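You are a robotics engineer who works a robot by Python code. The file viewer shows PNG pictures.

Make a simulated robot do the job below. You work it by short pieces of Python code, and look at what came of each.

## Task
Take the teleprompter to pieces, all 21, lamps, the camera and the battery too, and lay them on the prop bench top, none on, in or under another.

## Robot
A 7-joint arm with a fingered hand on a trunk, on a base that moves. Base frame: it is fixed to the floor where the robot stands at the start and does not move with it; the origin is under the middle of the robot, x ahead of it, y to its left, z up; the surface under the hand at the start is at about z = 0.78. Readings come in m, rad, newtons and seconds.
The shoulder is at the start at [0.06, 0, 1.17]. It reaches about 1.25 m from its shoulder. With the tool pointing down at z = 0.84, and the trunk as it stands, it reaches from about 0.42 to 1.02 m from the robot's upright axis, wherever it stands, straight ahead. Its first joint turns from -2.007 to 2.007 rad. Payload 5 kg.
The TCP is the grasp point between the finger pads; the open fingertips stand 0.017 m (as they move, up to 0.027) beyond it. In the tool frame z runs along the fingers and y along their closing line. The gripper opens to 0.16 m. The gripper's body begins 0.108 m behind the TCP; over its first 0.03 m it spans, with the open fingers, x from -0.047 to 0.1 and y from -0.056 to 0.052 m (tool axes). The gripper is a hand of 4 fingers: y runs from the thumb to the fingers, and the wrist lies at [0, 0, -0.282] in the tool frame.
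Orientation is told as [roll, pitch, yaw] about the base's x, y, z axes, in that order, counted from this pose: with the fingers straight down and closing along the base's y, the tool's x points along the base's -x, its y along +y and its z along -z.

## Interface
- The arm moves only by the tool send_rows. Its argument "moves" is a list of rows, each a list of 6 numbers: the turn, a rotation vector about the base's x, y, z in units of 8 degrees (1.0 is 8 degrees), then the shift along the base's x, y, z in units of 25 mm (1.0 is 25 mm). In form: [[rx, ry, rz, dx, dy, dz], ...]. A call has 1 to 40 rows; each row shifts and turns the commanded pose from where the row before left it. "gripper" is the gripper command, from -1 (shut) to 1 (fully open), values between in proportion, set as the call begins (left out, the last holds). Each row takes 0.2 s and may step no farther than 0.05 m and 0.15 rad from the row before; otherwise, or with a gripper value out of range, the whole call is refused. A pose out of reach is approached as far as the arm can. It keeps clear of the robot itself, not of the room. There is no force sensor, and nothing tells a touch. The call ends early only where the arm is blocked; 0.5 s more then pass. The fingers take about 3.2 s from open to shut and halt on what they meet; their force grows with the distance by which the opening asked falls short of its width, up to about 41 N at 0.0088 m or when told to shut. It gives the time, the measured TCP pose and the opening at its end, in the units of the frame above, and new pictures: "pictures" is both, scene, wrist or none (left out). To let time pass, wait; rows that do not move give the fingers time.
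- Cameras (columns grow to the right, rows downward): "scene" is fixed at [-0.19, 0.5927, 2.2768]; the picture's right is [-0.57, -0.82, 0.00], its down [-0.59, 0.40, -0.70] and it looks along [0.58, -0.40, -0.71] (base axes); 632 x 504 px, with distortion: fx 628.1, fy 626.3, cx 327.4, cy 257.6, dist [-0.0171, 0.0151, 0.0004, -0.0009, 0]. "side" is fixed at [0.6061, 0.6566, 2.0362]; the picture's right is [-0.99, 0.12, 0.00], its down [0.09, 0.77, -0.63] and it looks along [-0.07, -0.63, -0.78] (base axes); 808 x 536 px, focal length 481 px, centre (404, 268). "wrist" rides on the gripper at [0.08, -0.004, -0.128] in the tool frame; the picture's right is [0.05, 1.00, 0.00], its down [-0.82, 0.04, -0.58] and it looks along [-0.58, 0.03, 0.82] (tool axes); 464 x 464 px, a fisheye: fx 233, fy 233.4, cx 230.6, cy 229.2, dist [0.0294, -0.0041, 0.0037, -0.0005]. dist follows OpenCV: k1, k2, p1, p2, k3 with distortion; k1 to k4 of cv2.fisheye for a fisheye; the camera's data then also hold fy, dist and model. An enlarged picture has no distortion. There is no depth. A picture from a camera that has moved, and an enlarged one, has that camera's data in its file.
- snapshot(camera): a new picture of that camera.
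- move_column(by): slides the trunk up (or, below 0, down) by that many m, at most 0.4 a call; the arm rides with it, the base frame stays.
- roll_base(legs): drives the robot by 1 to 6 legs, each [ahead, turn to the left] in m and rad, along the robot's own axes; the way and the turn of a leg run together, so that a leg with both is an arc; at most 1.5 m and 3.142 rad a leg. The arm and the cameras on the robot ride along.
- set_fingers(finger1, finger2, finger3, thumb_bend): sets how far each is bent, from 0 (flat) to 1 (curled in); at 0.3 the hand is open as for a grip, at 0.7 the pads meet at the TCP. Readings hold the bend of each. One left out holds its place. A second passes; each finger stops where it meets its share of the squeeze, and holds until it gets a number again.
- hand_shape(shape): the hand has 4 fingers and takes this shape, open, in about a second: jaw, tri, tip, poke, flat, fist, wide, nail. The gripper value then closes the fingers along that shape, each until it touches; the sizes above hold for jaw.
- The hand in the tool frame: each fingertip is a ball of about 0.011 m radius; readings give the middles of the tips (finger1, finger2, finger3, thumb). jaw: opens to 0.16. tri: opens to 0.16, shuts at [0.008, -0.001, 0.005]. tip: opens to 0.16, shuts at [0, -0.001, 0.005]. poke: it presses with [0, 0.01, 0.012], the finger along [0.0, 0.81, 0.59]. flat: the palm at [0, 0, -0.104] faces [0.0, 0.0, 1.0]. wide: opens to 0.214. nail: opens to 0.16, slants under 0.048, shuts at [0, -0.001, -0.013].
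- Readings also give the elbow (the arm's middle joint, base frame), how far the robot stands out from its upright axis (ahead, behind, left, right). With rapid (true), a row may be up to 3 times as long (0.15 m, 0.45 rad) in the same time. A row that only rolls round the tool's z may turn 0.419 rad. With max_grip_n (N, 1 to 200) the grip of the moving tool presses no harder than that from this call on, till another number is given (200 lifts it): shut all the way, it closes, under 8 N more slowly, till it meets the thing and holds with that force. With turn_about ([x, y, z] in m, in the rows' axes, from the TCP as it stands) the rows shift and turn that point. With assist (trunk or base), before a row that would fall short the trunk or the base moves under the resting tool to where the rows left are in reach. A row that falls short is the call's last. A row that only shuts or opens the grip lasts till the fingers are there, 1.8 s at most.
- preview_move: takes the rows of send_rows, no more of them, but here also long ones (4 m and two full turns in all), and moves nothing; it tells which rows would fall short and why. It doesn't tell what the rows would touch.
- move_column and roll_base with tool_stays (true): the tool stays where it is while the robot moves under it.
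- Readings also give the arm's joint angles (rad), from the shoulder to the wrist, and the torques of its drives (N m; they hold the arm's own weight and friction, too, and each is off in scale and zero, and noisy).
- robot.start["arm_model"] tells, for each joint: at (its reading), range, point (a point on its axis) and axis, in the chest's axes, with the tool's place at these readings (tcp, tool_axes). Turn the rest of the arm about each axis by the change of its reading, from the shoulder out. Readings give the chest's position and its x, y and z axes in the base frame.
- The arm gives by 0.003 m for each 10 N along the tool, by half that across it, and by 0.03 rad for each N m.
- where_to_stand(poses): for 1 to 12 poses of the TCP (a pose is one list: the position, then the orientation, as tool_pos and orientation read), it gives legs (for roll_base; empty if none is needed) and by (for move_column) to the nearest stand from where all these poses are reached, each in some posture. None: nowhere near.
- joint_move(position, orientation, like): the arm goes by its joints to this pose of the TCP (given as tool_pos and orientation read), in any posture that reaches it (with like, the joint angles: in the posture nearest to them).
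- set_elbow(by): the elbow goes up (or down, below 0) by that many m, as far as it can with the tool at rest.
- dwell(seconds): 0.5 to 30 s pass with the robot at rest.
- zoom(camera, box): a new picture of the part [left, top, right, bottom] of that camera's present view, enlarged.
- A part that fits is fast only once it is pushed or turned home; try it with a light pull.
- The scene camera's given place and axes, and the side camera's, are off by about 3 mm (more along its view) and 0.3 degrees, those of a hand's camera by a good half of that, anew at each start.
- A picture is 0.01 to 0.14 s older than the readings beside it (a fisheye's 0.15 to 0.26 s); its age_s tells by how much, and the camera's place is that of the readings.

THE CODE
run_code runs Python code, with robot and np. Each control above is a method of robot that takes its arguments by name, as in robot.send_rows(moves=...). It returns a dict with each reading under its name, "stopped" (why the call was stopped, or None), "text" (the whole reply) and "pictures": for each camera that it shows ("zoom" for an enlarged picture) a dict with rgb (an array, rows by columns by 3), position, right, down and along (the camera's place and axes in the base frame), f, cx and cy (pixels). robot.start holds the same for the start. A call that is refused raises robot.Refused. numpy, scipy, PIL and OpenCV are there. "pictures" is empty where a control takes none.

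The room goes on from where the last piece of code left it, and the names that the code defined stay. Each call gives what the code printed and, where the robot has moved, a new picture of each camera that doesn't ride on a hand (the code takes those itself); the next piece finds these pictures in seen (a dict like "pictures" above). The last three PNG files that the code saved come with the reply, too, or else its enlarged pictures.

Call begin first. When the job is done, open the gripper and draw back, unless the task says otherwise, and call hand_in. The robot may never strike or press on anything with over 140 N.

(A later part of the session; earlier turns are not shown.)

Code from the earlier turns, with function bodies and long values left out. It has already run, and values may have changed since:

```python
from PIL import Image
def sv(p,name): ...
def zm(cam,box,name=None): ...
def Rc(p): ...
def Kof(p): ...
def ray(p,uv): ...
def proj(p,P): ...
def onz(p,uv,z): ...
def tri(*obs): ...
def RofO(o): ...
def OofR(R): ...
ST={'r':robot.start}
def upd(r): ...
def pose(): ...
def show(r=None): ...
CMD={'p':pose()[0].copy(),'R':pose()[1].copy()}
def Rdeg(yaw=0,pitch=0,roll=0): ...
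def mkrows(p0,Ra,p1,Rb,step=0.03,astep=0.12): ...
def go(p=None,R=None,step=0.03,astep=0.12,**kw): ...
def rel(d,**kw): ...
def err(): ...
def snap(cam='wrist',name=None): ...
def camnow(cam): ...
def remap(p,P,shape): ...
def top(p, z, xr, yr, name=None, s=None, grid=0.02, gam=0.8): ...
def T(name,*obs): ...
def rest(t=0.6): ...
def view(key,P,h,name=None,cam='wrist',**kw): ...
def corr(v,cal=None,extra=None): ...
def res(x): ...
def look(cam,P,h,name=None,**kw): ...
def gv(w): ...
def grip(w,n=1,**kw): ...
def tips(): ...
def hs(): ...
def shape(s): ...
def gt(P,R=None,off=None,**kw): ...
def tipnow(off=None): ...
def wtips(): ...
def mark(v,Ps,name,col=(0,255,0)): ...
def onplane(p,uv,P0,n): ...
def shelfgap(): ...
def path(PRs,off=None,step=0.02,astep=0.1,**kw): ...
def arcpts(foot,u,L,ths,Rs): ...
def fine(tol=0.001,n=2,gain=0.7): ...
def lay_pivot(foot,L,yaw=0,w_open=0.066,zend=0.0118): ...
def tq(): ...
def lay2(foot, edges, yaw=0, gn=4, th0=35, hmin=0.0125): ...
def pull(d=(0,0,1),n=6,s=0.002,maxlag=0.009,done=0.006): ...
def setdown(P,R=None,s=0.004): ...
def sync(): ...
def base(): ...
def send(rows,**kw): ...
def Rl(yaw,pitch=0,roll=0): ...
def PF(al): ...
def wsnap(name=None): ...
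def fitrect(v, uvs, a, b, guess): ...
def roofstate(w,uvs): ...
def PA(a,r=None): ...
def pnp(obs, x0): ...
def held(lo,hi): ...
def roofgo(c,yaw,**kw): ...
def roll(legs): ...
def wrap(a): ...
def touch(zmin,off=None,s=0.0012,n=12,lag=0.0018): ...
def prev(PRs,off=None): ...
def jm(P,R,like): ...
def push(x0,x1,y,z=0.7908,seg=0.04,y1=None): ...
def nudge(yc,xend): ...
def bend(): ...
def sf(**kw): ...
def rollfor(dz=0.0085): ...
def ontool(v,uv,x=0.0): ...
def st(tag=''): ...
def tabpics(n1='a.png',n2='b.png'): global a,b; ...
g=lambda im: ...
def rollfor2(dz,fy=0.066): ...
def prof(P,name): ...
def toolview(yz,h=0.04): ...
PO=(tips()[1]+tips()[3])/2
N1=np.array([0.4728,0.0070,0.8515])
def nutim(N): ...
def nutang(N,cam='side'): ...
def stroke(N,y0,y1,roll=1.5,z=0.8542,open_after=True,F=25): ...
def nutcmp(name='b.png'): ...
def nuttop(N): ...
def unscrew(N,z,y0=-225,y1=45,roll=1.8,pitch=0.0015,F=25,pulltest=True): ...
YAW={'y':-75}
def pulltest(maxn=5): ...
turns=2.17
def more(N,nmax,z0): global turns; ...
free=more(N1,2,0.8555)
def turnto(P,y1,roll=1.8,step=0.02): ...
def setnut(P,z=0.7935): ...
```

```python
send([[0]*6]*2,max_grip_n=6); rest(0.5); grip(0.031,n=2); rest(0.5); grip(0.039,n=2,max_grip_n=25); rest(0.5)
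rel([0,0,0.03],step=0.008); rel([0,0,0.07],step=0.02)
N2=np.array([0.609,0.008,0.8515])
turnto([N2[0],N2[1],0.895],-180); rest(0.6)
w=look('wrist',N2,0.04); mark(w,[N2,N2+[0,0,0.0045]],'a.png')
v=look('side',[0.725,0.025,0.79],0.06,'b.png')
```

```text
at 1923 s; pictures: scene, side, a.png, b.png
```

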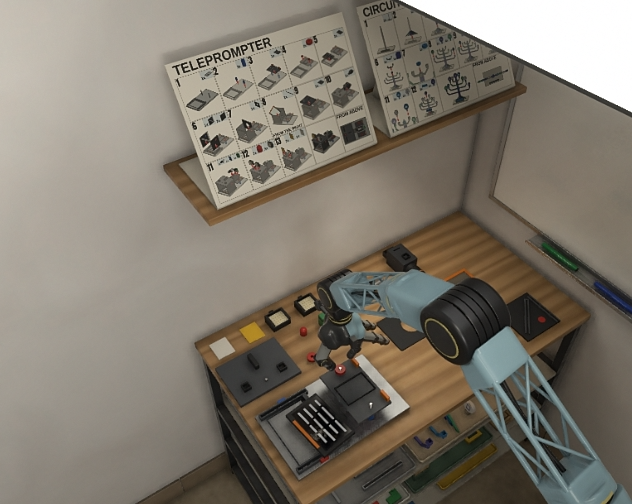

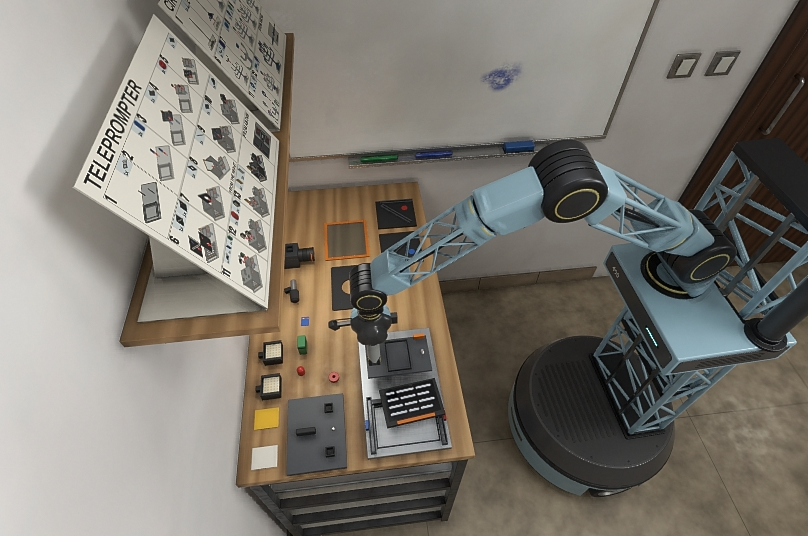

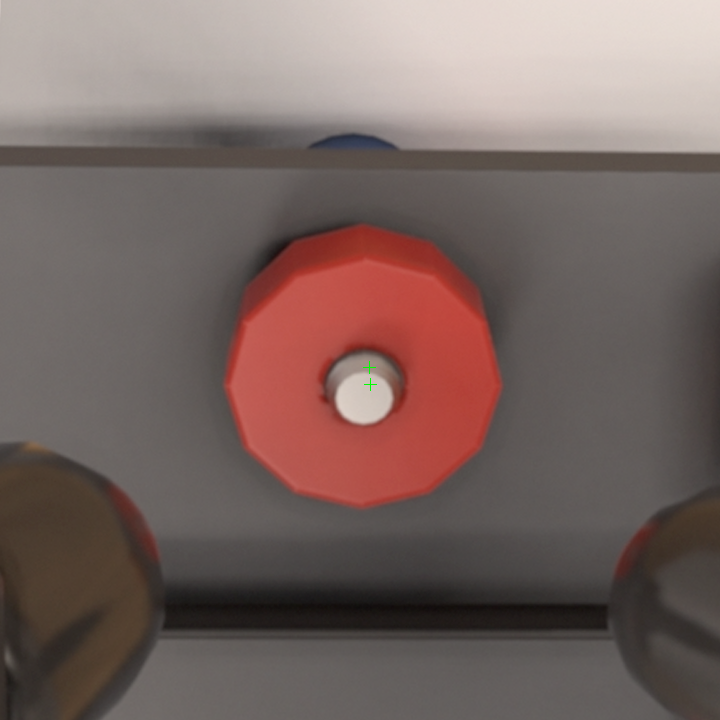

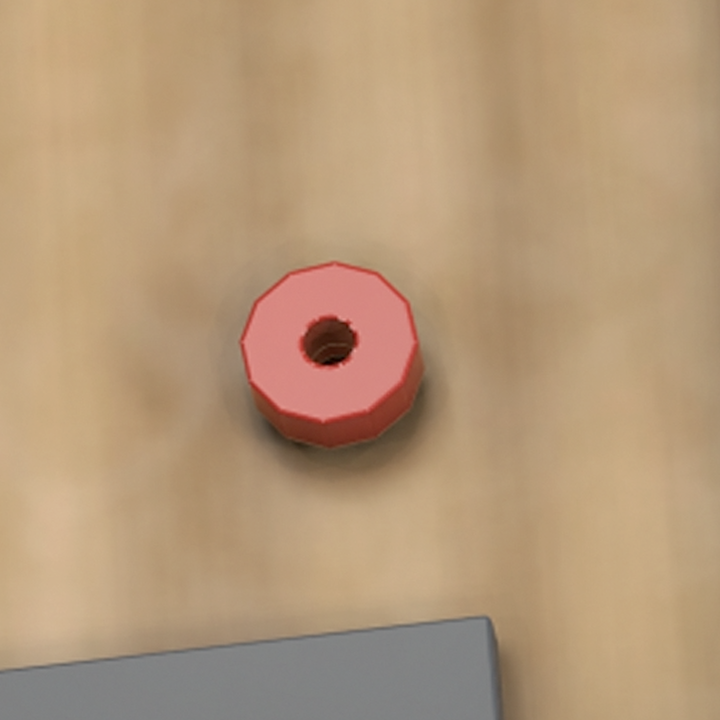

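```python
N2=np.array([0.6092,0.0085,0.8515])
r=unscrew(N2,0.8540,y0=-255,y1=45,pulltest=False); print(YAW)
w=look('wrist',N2,0.04,'a.png')
```

```text
grip 0.0247 [[0.5901, 0.0038, 0.8538], [0.6336, 0.0147, 0.853]] [ 0.0009  0.0004 -0.0011] 0.12
-212 0.0113 [ 0.0029 -0.0043 -0.0015] [ -6.27 -46.19   0.09] 2.03
stop
{'y': -212.14285714285714}
at 1934 s; pictures: scene, side, a.png
```

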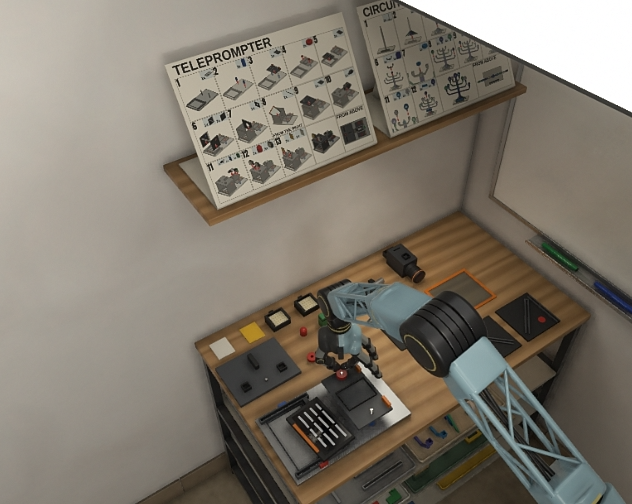

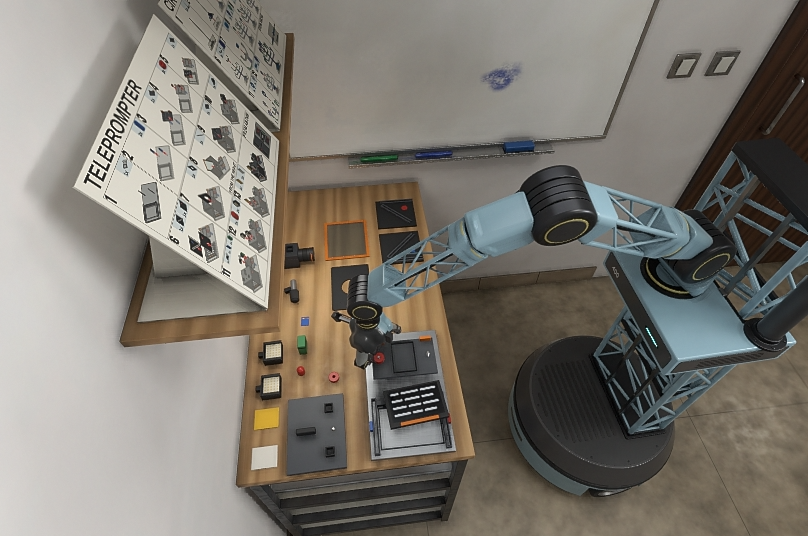

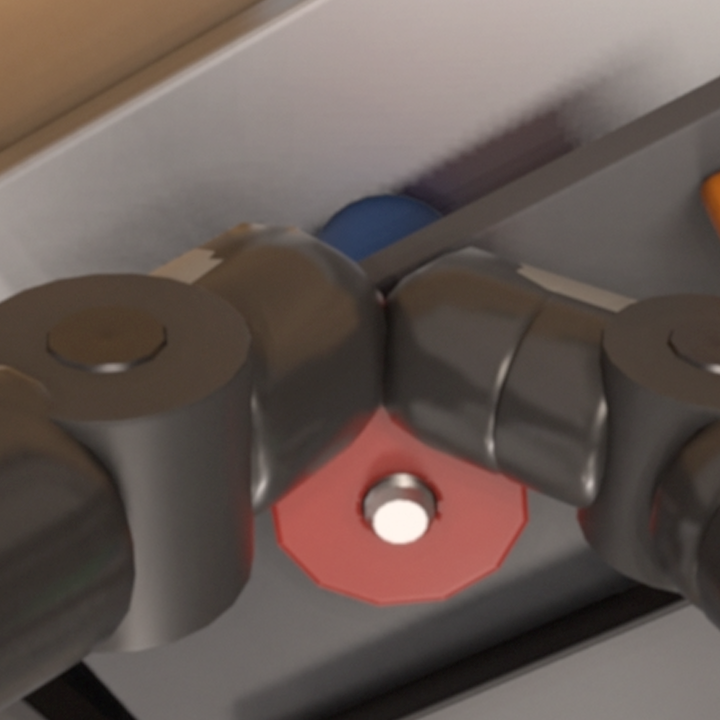

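```python
print(wtips())
grip(0.03,n=2); rest(0.5); rel([0,0,0.012],step=0.004); grip(0.039,n=2); rel([0,0,0.05],step=0.015)
turnto([0.55,-0.20,0.97],-180); rest(0.6)
v=look('side',[0.54,0.08,0.80],0.24); v2=look('scene',[0.54,0.08,0.80],0.24)
top(v,0.794,(0.36,0.76),(-0.14,0.30),'a.png')
m1=look('side',[0.53,0.015,0.85],0.10,'b.png'); n1=look('scene',[0.53,0.015,0.85],0.10,'c.png')
```

```text
[[ 0.5871 -0.0914  0.856 ]
 [ 0.6081 -0.0024  0.8547]
 [ 0.5339 -0.0633  0.8576]
 [ 0.6188  0.0151  0.8562]]
at 1943 s; pictures: scene, side, a.png, b.png, c.png
```

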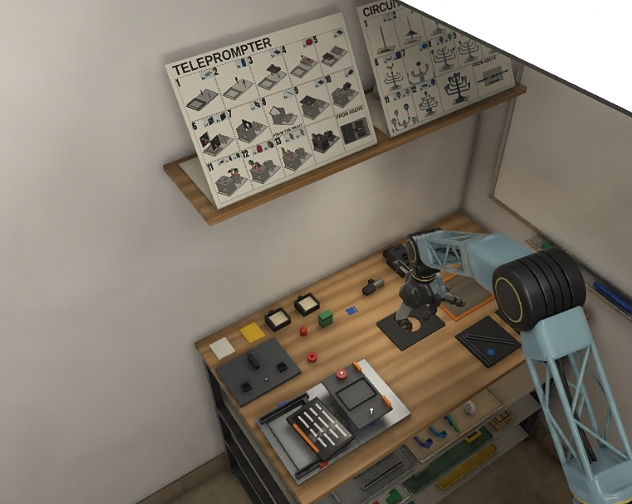

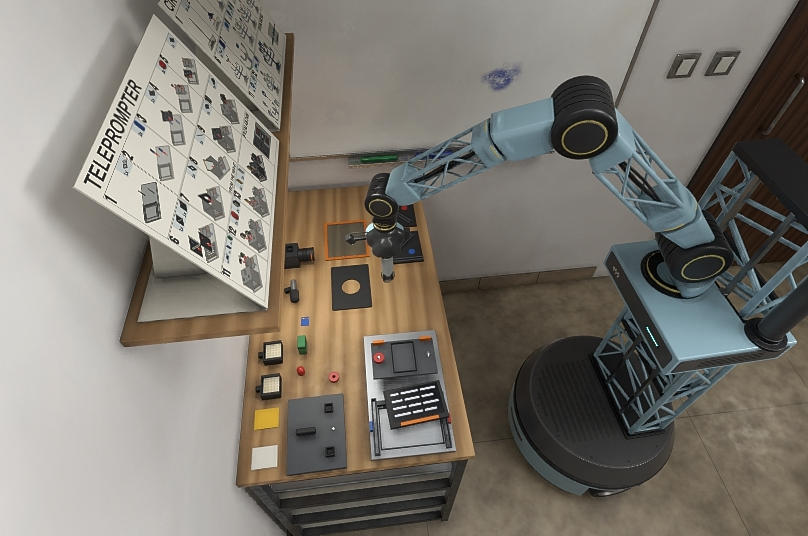

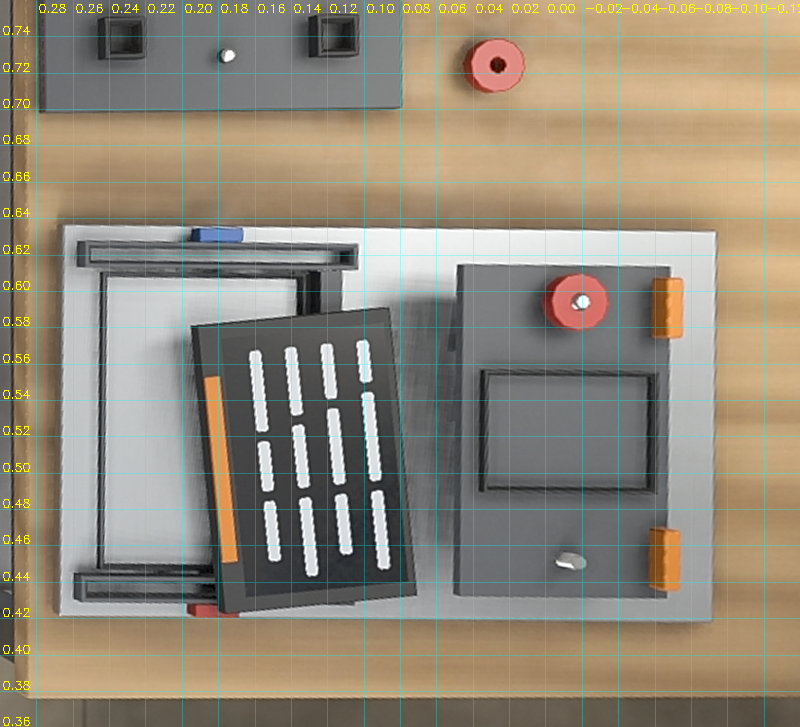

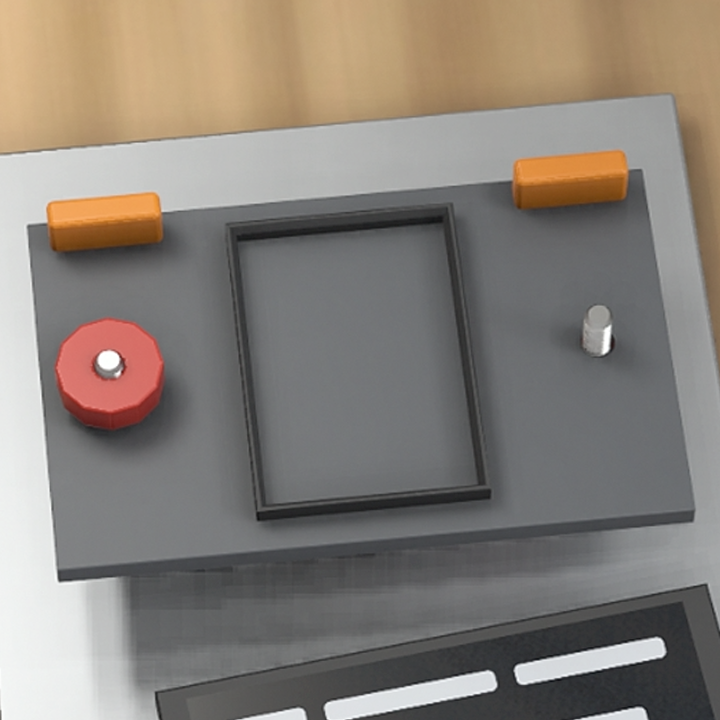

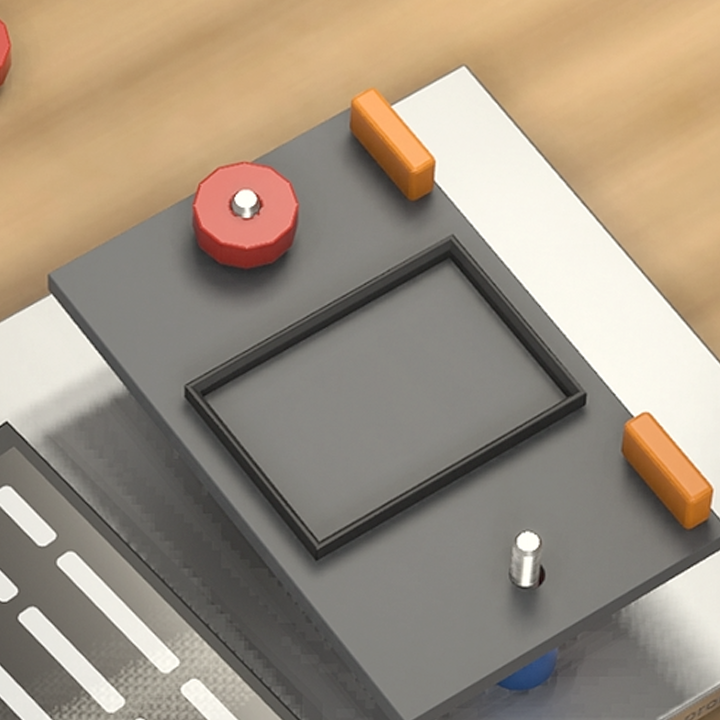

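```python
B2=T('bolt2',(m1,(108,361)),(n1,(246,200))); B1=T('bolt1',(m1,(599,315)),(n1,(528,540)))
N2=np.array([B2[0],B2[1],0.8515])
turnto([N2[0],N2[1],0.895],-180); fine()
w=look('wrist',N2,0.04); mark(w,[N2,N2+[0,0,0.0045]],'a.png')
v=nutim(N2); Image.fromarray(v).resize((700,700)).save('b.png')
```

```text
bolt2 [0.5944 0.0141 0.8556] [0.0004, 0.0004]
bolt1 [0.4581 0.0162 0.8571] [0.0002, 0.0002]
at 1948 s; pictures: scene, side, a.png, b.png
```

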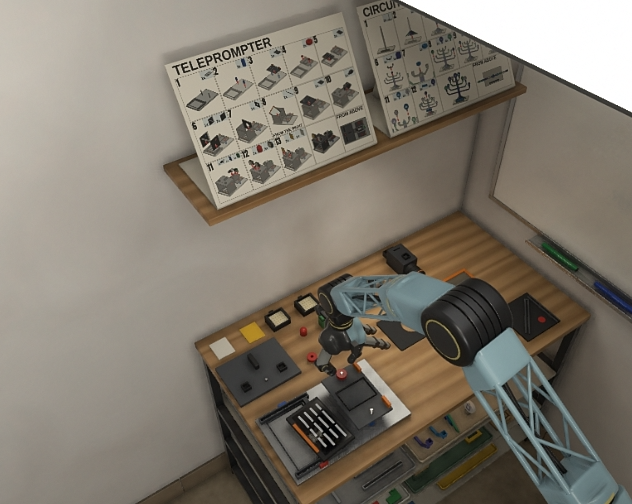

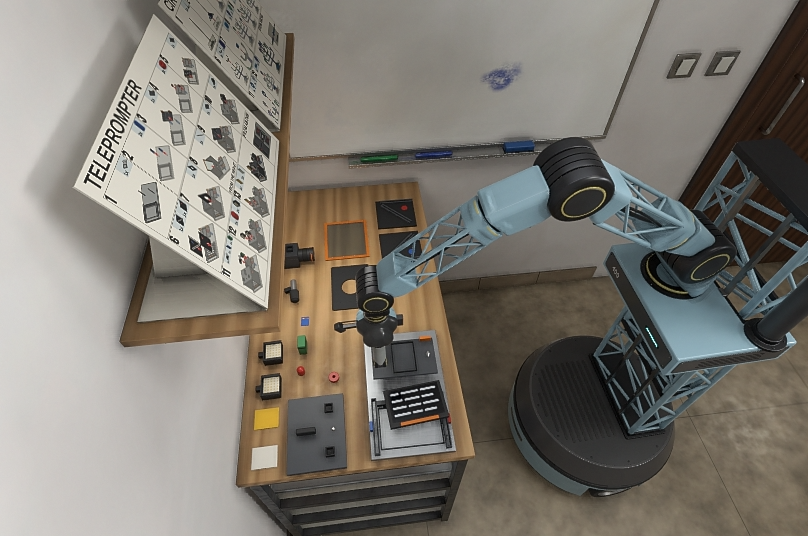

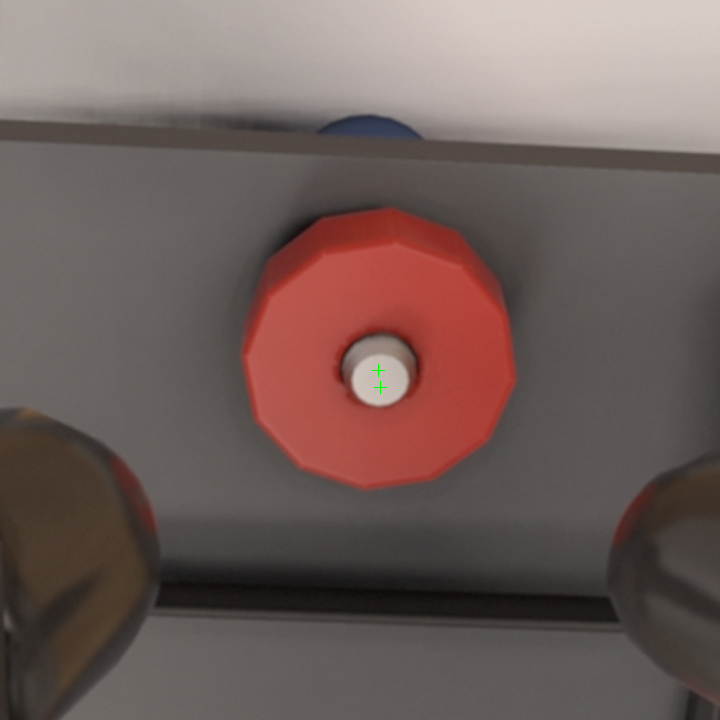

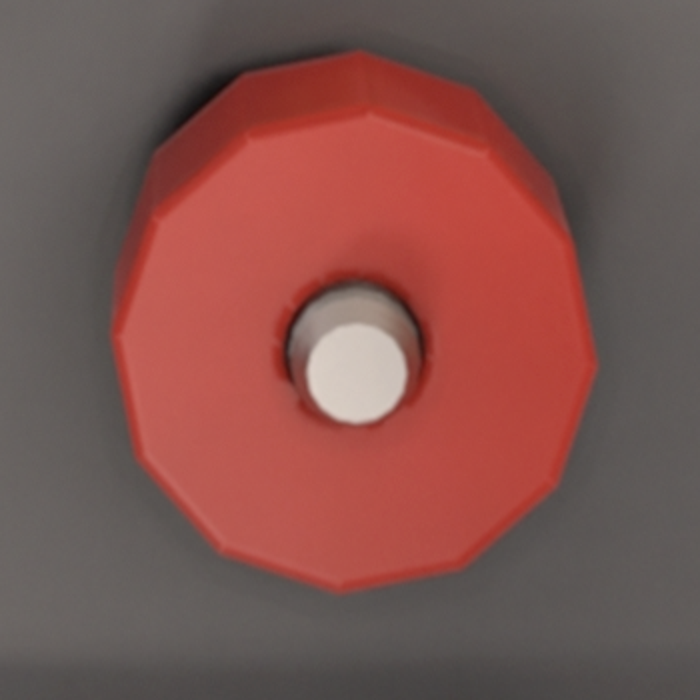

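```python
def unscrew2(N,zt,y0,y1,roll=1.5,pitch=0.0015,F=25,seg=45):
    y_now=YAW['y']
    path([([N[0],N[1],zt+0.022],Rl(a,0,roll)) for a in np.linspace(y_now,y0,int(abs(y0-y_now)//60)+2)[1:]],off=PO,step=0.012,astep=0.14); YAW['y']=y0; fine()
    gt([N[0],N[1],zt+0.002],off=PO,step=0.004); rest(0.5)
    for i in range(3):
        dz=zt-wtips()[3,2]
        if abs(dz)<0.0006: break
        rel([0,0,dz*0.8]); rest(0.5)
    z=(CMD['p']+CMD['R']@PO)[2]
    grip(0.031,n=2,max_grip_n=F); rest(0.5); send([[0]*6]*2,gripper=gv(0.016)); rest(0.8); print('grip',round(z,4),ST['r']['gripper_width'],wtips()[[1,3]].round(4).tolist(),err()[0],tq()[[0,1,6]])
    if wtips()[3,2]<0.8545: print('thumb low'); return None
    n=int(round((y1-y0)/seg))
    for k in range(1,n+1):
        ya=y0+(y1-y0)*(k-1)/n; yb=y0+(y1-y0)*k/n
        path([([N[0],N[1],z+pitch*(a-y0)/360],Rl(a,0,roll)) for a in np.linspace(ya,yb,int(seg/7)+1)[1:]],off=PO,astep=0.14); YAW['y']=yb; rest(0.5)
        print(round(yb),ST['r']['gripper_width'],err()[0],tq()[[0,1,6]],wtips()[[1,3],2].round(4))
        if abs(tq()[6])>0.45 or ST['r']['gripper_width']<0.0205 or np.abs(err()[0]).max()>0.004 or abs(tq()[0]-0.8)>3.8: print('stop'); return None
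    return True
r=unscrew2(N2,0.8552,-198.5,45,seg=22)
w=look('wrist',N2,0.04,'a.png')
```

```text
grip 0.854 0.0254 [[0.5878, -0.0055, 0.8551], [0.6024, 0.0373, 0.8562]] [0.0005 0.0004 0.0006] [  1.74 -48.68  -0.02]
-176 0.0251 [ 0.0006 -0.      0.0006] [  0.4  -48.15   0.07] [0.8551 0.8561]
-154 0.0252 [-0.0014 -0.0003  0.0004] [ -0.57 -48.93  -0.02] [0.855 0.856]
-132 0.0252 [-0.0011 -0.0007  0.0003] [ -1.02 -47.73   0.03] [0.8549 0.856 ]
-110 0.0252 [ 0.0005 -0.0018  0.0012] [ -1.59 -48.36   0.02] [0.8558 0.8571]
-88 0.0251 [ 0.0008 -0.0017  0.0013] [ -2.85 -47.03  -0.02] [0.856  0.8574]
-66 0.025 [ 0.0005 -0.0019  0.0008] [ -2.   -47.     0.03] [0.8557 0.8569]
-44 0.025 [ 0.0007 -0.0015  0.0006] [ -2.51 -45.22  -0.01] [0.8556 0.8567]
-21 0.025 [ 0.0014 -0.0012  0.0013] [ -0.28 -45.55  -0.02] [0.8565 0.8575]
1 0.0247 [ 0.0017 -0.0009  0.0017] [ -0.3  -45.03   0.03] [0.8568 0.8581]
23 0.0247 [ 0.0017 -0.0005  0.0016] [ -0.17 -43.92   0.  ] [0.8568 0.8582]
45 0.0247 [0.0012 0.0027 0.0019] [  1.83 -45.01   0.01] [0.8572 0.8585]
at 1977 s; pictures: scene, side, a.png
```

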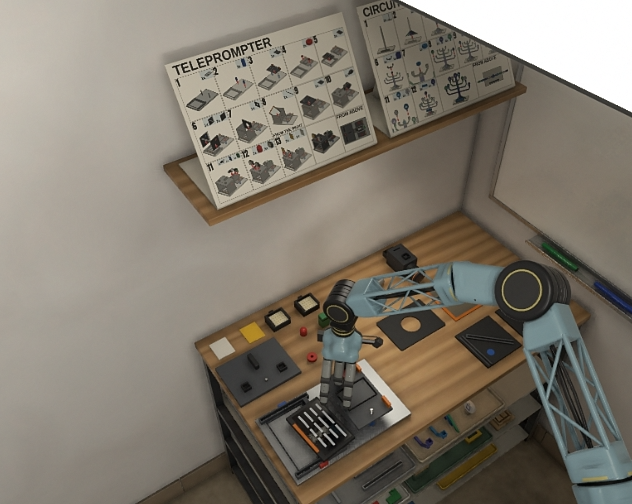

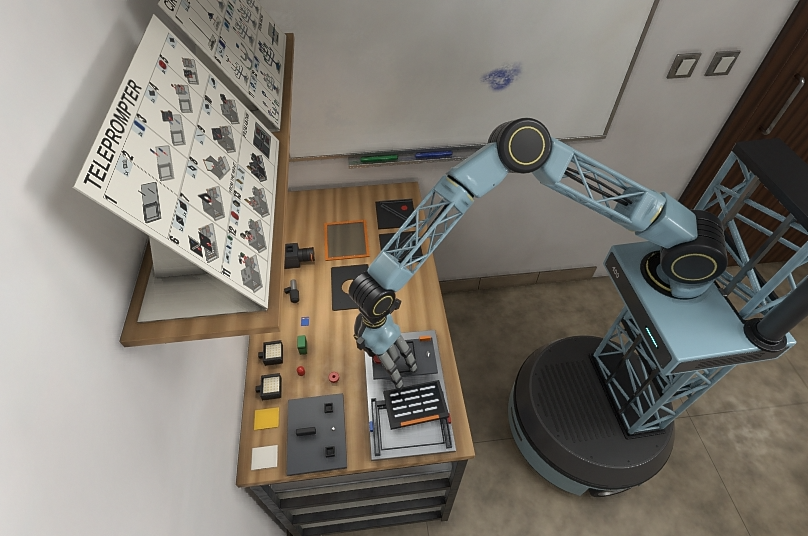

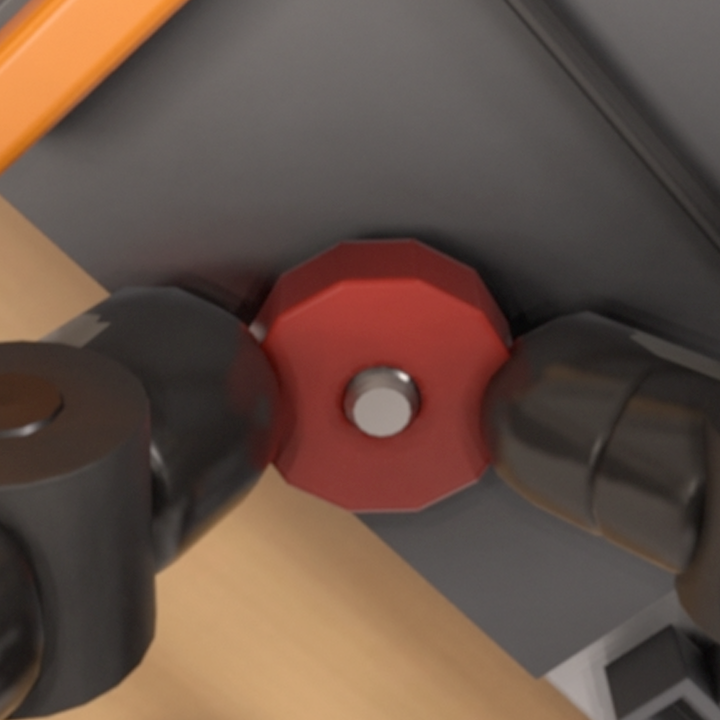

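```python
turns=0.75
N2[1]-=0.0005
for k in range(3):
    grip(0.039,n=2); rest(0.5); rel([0,0,0.018],step=0.008)
    r=unscrew2(N2,0.8558,-225,75,seg=43)
    if not r: break
    turns+=300/360
print(turns)
if r: free=pulltest(4); print(free)
w=look('wrist',N2,0.04,'a.png')
```

```text
grip 0.8549 0.0245 [[0.5795, 0.0006, 0.8568], [0.6107, 0.0313, 0.8552]] [-0.0011  0.0011  0.0006] [  2.64 -49.25  -0.01]
-182 0.0245 [-0.0001 -0.0006 -0.0005] [  1.56 -46.26  -0.02] [0.856  0.8565]
-139 0.0245 [-0.0005 -0.0007 -0.0005] [ -0.49 -47.05   0.01] [0.8562 0.8567]
-96 0.0241 [-0.     -0.0007 -0.0007] [ -0.17 -45.63   0.01] [0.8549 0.8569]
-54 0.0241 [-0.0003 -0.0009 -0.0004] [ -1.49 -44.72   0.  ] [0.8556 0.8572]
-11 0.024 [ 0.     -0.0006 -0.    ] [  2.02 -46.5    0.05] [0.856  0.8578]
32 0.024 [0.0007 0.0001 0.0004] [  2.41 -46.15  -0.03] [0.8565 0.8584]
75 0.0242 [-0.0003  0.0023 -0.0019] [  3.64 -46.33   0.  ] [0.8541 0.8555]
grip 0.855 0.025 [[0.579, -0.0017, 0.8561], [0.611, 0.0319, 0.856]] [-0.0001  0.0008 -0.    ] [  2.31 -45.89   0.  ]
-182 0.025 [ 0.0001  0.0012 -0.0003] [  2.92 -46.66  -0.03] [0.8552 0.8565]
-139 0.025 [ 0.0004  0.0009 -0.0014] [  3.83 -45.11  -0.06] [0.8551 0.8554]
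-96 0.0251 [ 0.0001  0.001  -0.0014] [  3.26 -47.52   0.  ] [0.8552 0.8555]
-54 0.0254 [-0.0004  0.0013 -0.0009] [  3.4  -44.86  -0.01] [0.8559 0.8562]
-11 0.0254 [-0.0006  0.0009 -0.0011] [  1.54 -44.78   0.02] [0.856  0.8561]
32 0.0251 [-0.0006 -0.0004 -0.0015] [ -0.35 -44.94   0.01] [0.8544 0.8559]
75 0.0251 [-0.0002 -0.0006 -0.0015] [ -0.22 -45.67   0.03] [0.8546 0.8562]
grip 0.8542 0.0272 [[0.58, -0.0027, 0.8556], [0.6118, 0.0292, 0.8558]] [-0.0008 -0.0017  0.0007] [  0.31 -48.76   0.05]
-182 0.0269 [ 0.0011 -0.0003  0.001 ] [  1.7  -46.07  -0.05] [0.8561 0.8563]
-139 0.0267 [ 0.001   0.0003 -0.0005] [  2.72 -46.63   0.03] [0.8548 0.8564]
-96 0.0266 [ 0.0007  0.0006 -0.0006] [  2.28 -46.66  -0.01] [0.8549 0.8565]
-54 0.0265 [-0.0009  0.0022  0.0002] [  3.03 -46.82   0.05] [0.8557 0.8573]
-11 0.0262 [-0.0001  0.0012 -0.0002] [  2.67 -45.14   0.05] [0.856  0.8571]
32 0.0262 [ 0.0003  0.0009 -0.0003] [  3.04 -46.56   0.03] [0.8559 0.8563]
75 0.0262 [ 0.0005  0.0004 -0.001 ] [  1.77 -45.     0.01] [0.855 0.856]
3.2500000000000004
 pull 0 moved 0.0004 -0.0019 0.0261 [-47.67 -10.14]
 pull 1 moved 0.0006 -0.003 0.0261 [-50.74 -11.21]
 pull 2 moved 0.0022 -0.0027 0.0258 [-53.72 -12.51]
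 pull 3 moved 0.0024 -0.0038 0.025 [-55.98 -13.85]
False
at 2088 s; pictures: scene, side, a.png
```

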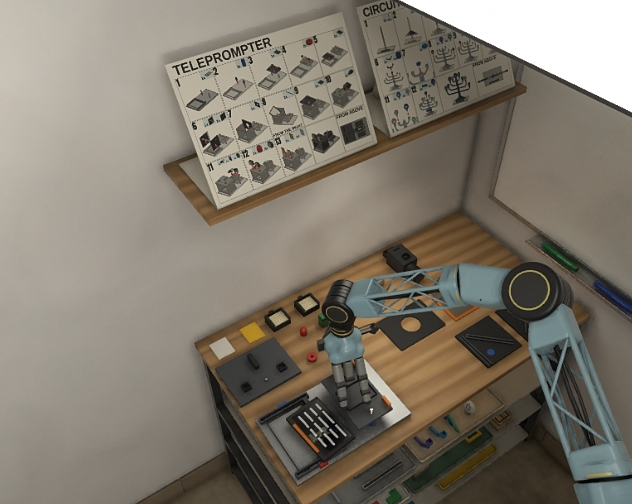

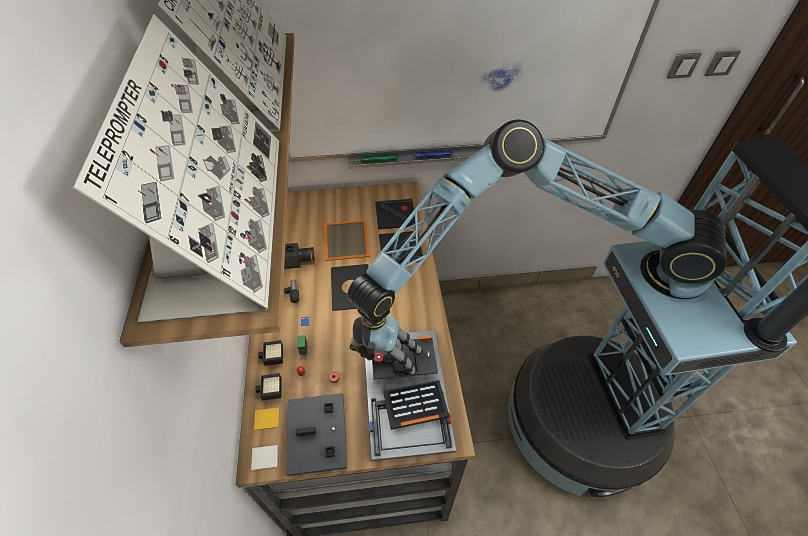

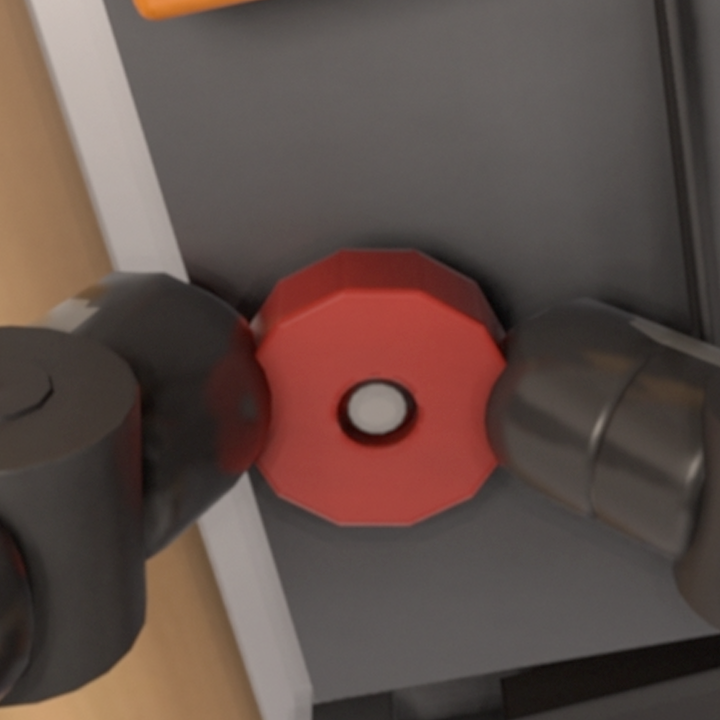

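```python
show()
print(N2,YAW)
```

```text
t 2087.8 pos [0.5948 0.0145 0.8619] ori [ 1.3  0.2 74.8] w 0.0252 stop None q [ 0.52  1.15  0.92  1.44 -0.97  1.07 -2.23]
[0.5944 0.0136 0.8515] {'y': 75.0}
at 2088 s; pictures: none, as the robot has not moved
```

```python
grip(0.039,n=2); rest(0.5); rel([0,0,0.018],step=0.008)
r=unscrew2(N2,0.8558,-225,75,seg=43)
if r: free=pulltest(4); print(free)
```

```text
grip 0.8559 0.0248 [[0.578, 0.0011, 0.8563], [0.6104, 0.0321, 0.8573]] [-0.0012  0.0021 -0.0006] [  2.67 -50.89  -0.02]
-182 0.0248 [-0.0008  0.0007 -0.0015] [  2.53 -49.51   0.02] [0.8557 0.8564]
-139 0.0247 [ 0.0001 -0.0004  0.0006] [  0.72 -50.87   0.07] [0.858  0.8573]
-96 0.0238 [ 0.0003 -0.0003  0.0007] [ -3.17 -48.69   0.  ] [0.8574 0.8581]
stop
at 2116 s; pictures: scene, side
```

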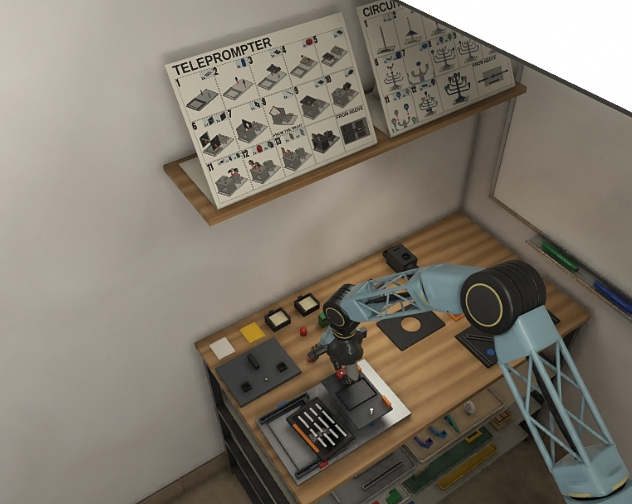

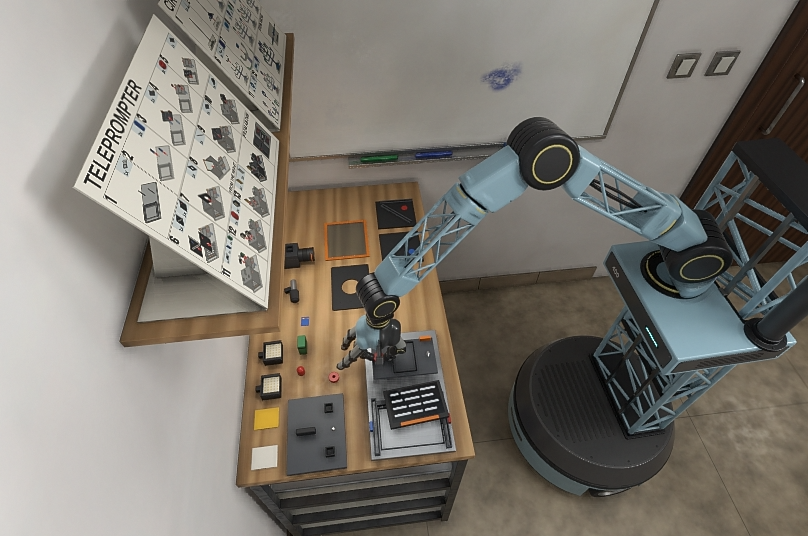

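```python
print(err(),tq(),wtips())
look('wrist',N2,0.06,'a.png')
free=pulltest(4); print(free)
```

```text
(array([ 0.0003, -0.0003,  0.0007]), array([ 0.12, -0.  ,  0.06])) [ -3.17 -48.69   8.75 -11.77   1.04  -0.09   0.  ] [[ 0.6984  0.0325  0.8624]
 [ 0.6156  0.0108  0.8574]
 [ 0.6856 -0.0271  0.861 ]
 [ 0.5718  0.0157  0.8581]]
 pull 0 moved 0.0002 -0.0004 0.0238 [-50.32 -13.32]
 pull 1 moved -0.0001 -0.002 0.0238 [-52.08 -14.62]
 pull 2 moved 0.0003 -0.0029 0.0237 [-54.64 -15.33]
 pull 3 moved 0.0004 -0.0041 0.0237 [-56.91 -17.42]
False
at 2120 s; pictures: scene, side, a.png
```

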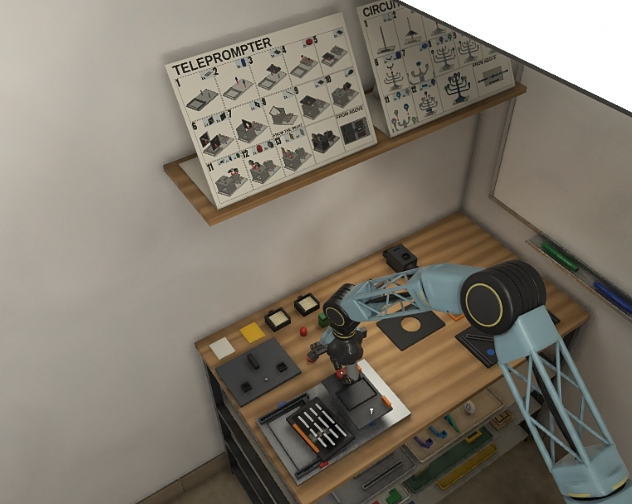

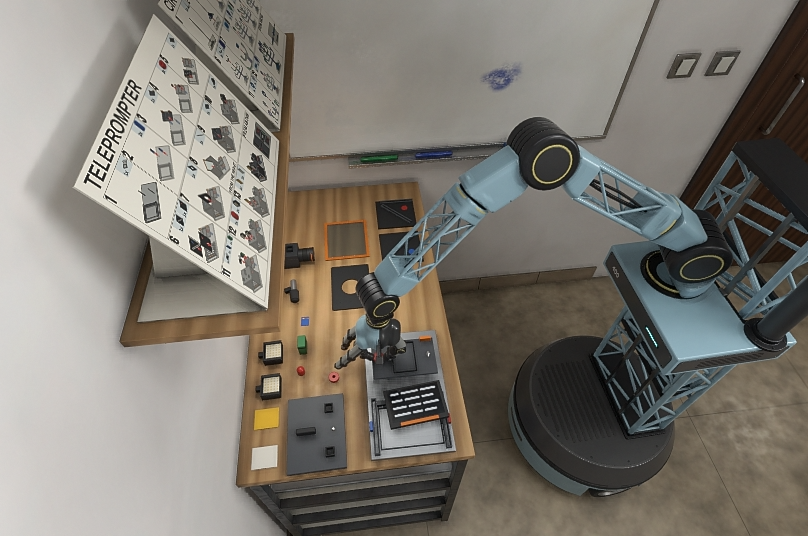

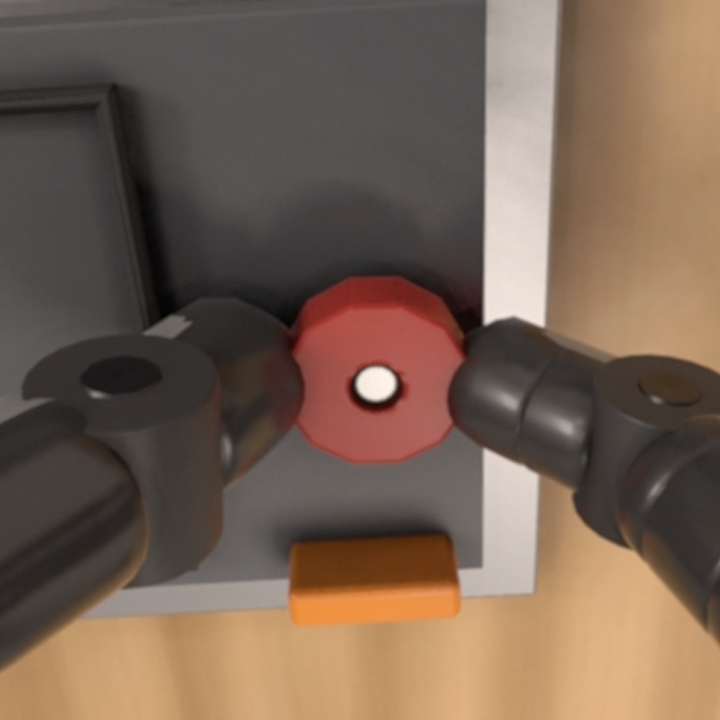

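```python
def turnmore(N,y1,roll=1.5,pitch=0.0015,seg=43):
    y0=YAW['y']; z=(CMD['p']+CMD['R']@PO)[2]; n=max(1,int(round((y1-y0)/seg)))
    for k in range(1,n+1):
        ya=y0+(y1-y0)*(k-1)/n; yb=y0+(y1-y0)*k/n
        path([([N[0],N[1],z+pitch*(a-y0)/360],Rl(a,0,roll)) for a in np.linspace(ya,yb,int(seg/7)+1)[1:]],off=PO,astep=0.14); YAW['y']=yb; rest(0.5)
        print(round(yb),ST['r']['gripper_width'],err()[0],tq()[[0,1,6]],wtips()[[1,3],2].round(4))
        if abs(tq()[6])>0.45 or ST['r']['gripper_width']<0.0205 or np.abs(err()[0]).max()>0.004 or abs(tq()[0])>5.5: print('stop'); return None
    return True
print(YAW, CMD['p']+CMD['R']@PO)
r=turnmore(N2,75)
if r: free=pulltest(4); print(free)
look('wrist',N2,0.06,'a.png');
```

```text
{'y': -96.42857142857142} [0.5944 0.0136 0.8564]
-54 0.0242 [ 0.0014  0.0002 -0.001 ] [ -1.45 -47.05   0.02] [0.856  0.8568]
-11 0.0242 [ 0.0004 -0.0008  0.0005] [ -0.29 -45.42   0.1 ] [0.8577 0.859 ]
32 0.0242 [ 0.0005  0.001  -0.0006] [  0.49 -46.18   0.02] [0.8568 0.8571]
75 0.0242 [ 0.      0.0014 -0.0009] [  0.58 -46.63   0.02] [0.8566 0.8569]
 pull 0 moved 0.0019 -0.0003 0.0242 [-47.33  -8.74]
 pull 1 moved 0.0019 -0.0016 0.0242 [-46.95  -9.63]
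 pull 2 moved 0.0036 -0.0012 0.0242 [-46.68  -9.52]
 pull 3 moved 0.0062 0.0001 0.0242 [-47.27  -9.79]
True
at 2133 s; pictures: scene, side, a.png
```

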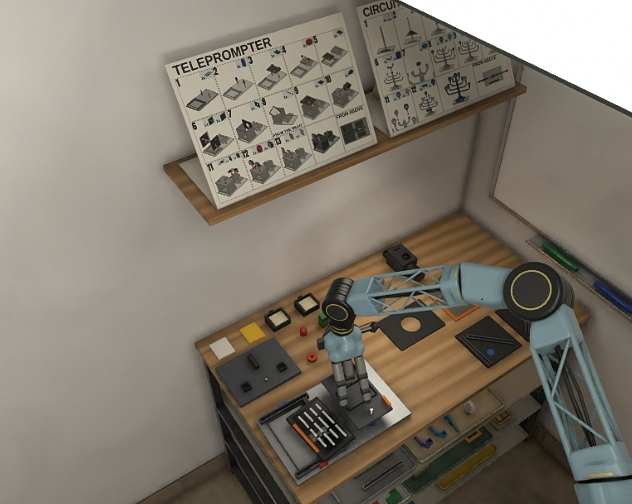

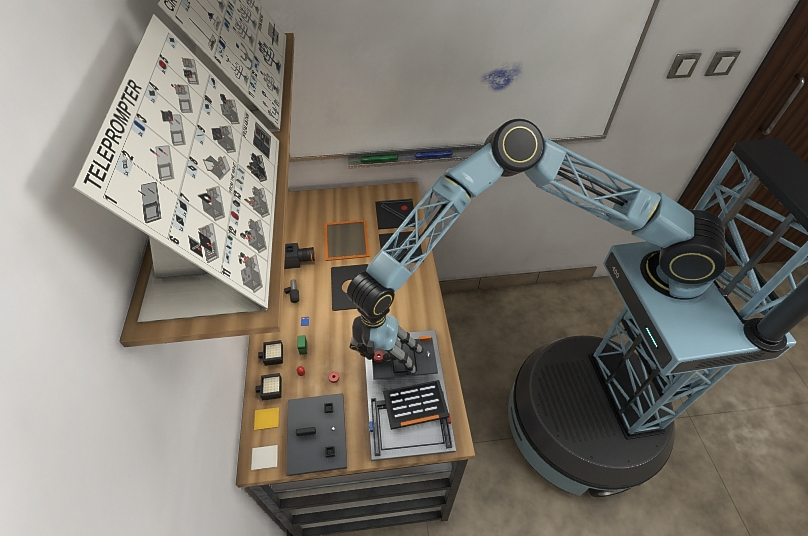

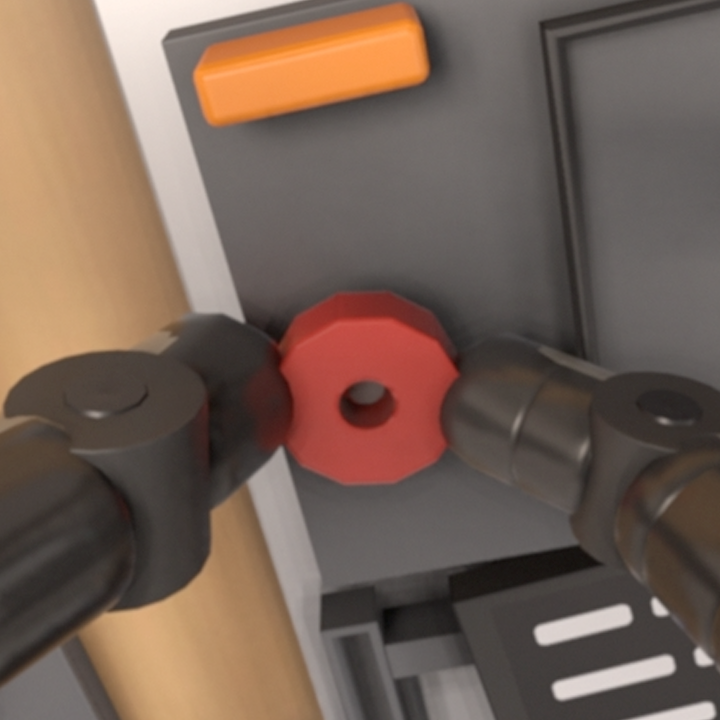

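```python
rel([0,0,0.012],step=0.003); rest(0.5); held(0.02,0.03)
rel([0,0,0.025],step=0.008); held(0.02,0.03)
turnto([0.60,-0.02,0.90],-90); held(0.02,0.03)
turnto([0.725,-0.045,0.89],-180,roll=0); held(0.02,0.03)
rest(0.5); show()
look('wrist',[0.725,-0.045,0.80],0.12,'a.png');
```

```text
t 2145.7 pos [ 0.7225 -0.0431  0.893 ] ori [   0.1    0.1 -179.8] w 0.0242 stop None q [ 0.07  1.12  0.03  0.92 -0.03  1.1   1.56]
at 2146 s; pictures: scene, side, a.png
```

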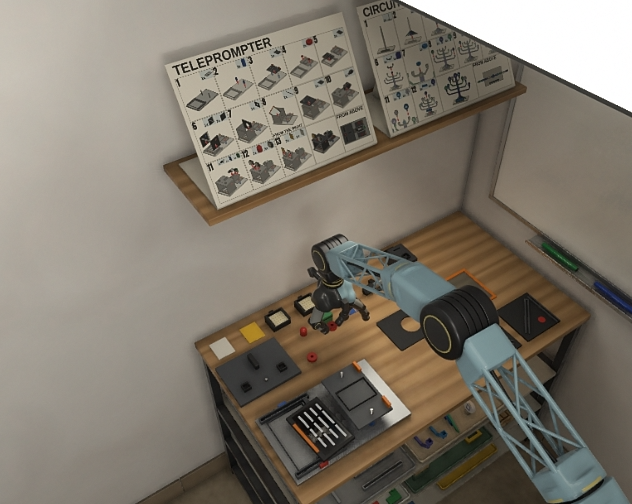

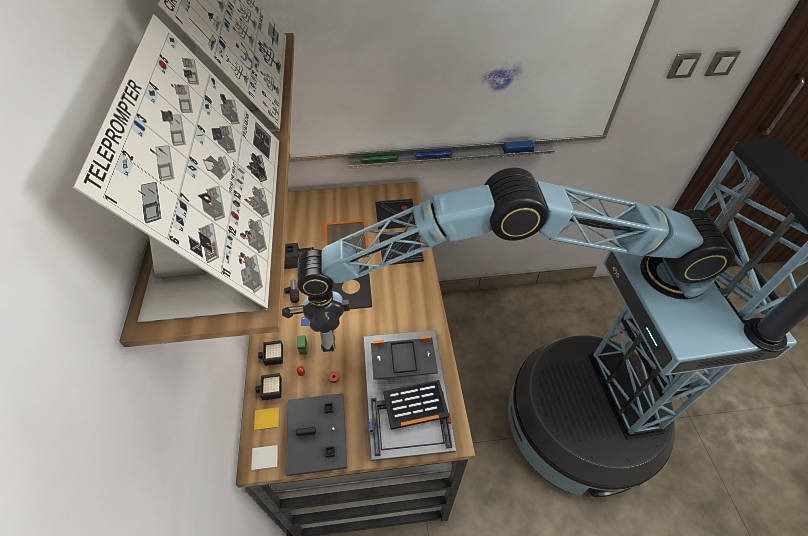

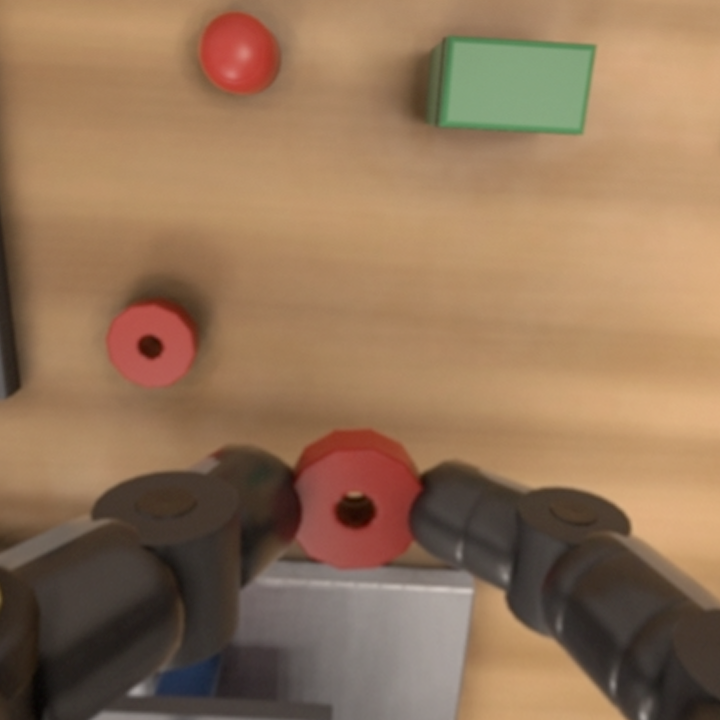

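```python
setnut([0.725,-0.045])
send([[0]*6]*2,max_grip_n=6); grip(0.031,n=2); rest(0.5); grip(0.039,n=2); rest(0.5)
rel([0,0,0.01],step=0.004); rel([0,0,0.10],step=0.02); rest(0.5)
look('wrist',[0.725,-0.045,0.79],0.12,'a.png');
v=look('scene',[0.775,0.05,1.55],0.01) if False else None
r=robot.zoom(camera='scene',box=[160,0,390,215]); Image.fromarray(r['pictures']['zoom']['rgb']).save('b.png')
```

```text
[0.8054 0.7983 0.7999 0.7993] 0.0016 [-56.29 -16.  ]
[0.8054 0.7983 0.7999 0.7993] 0.0026 [-56.04 -15.95]
[0.8033 0.7962 0.7978 0.7972] 0.0015 [-56.48 -15.62]
[0.803  0.7959 0.7975 0.7969] 0.0022 [-56.76 -15.39]
[0.8037 0.7966 0.7982 0.7976] 0.0039 [-55.9  -15.67]
[0.8012 0.7941 0.7957 0.7951] 0.0024 [-56.34 -15.84]
at 2165 s; pictures: scene, side, a.png, b.png
```

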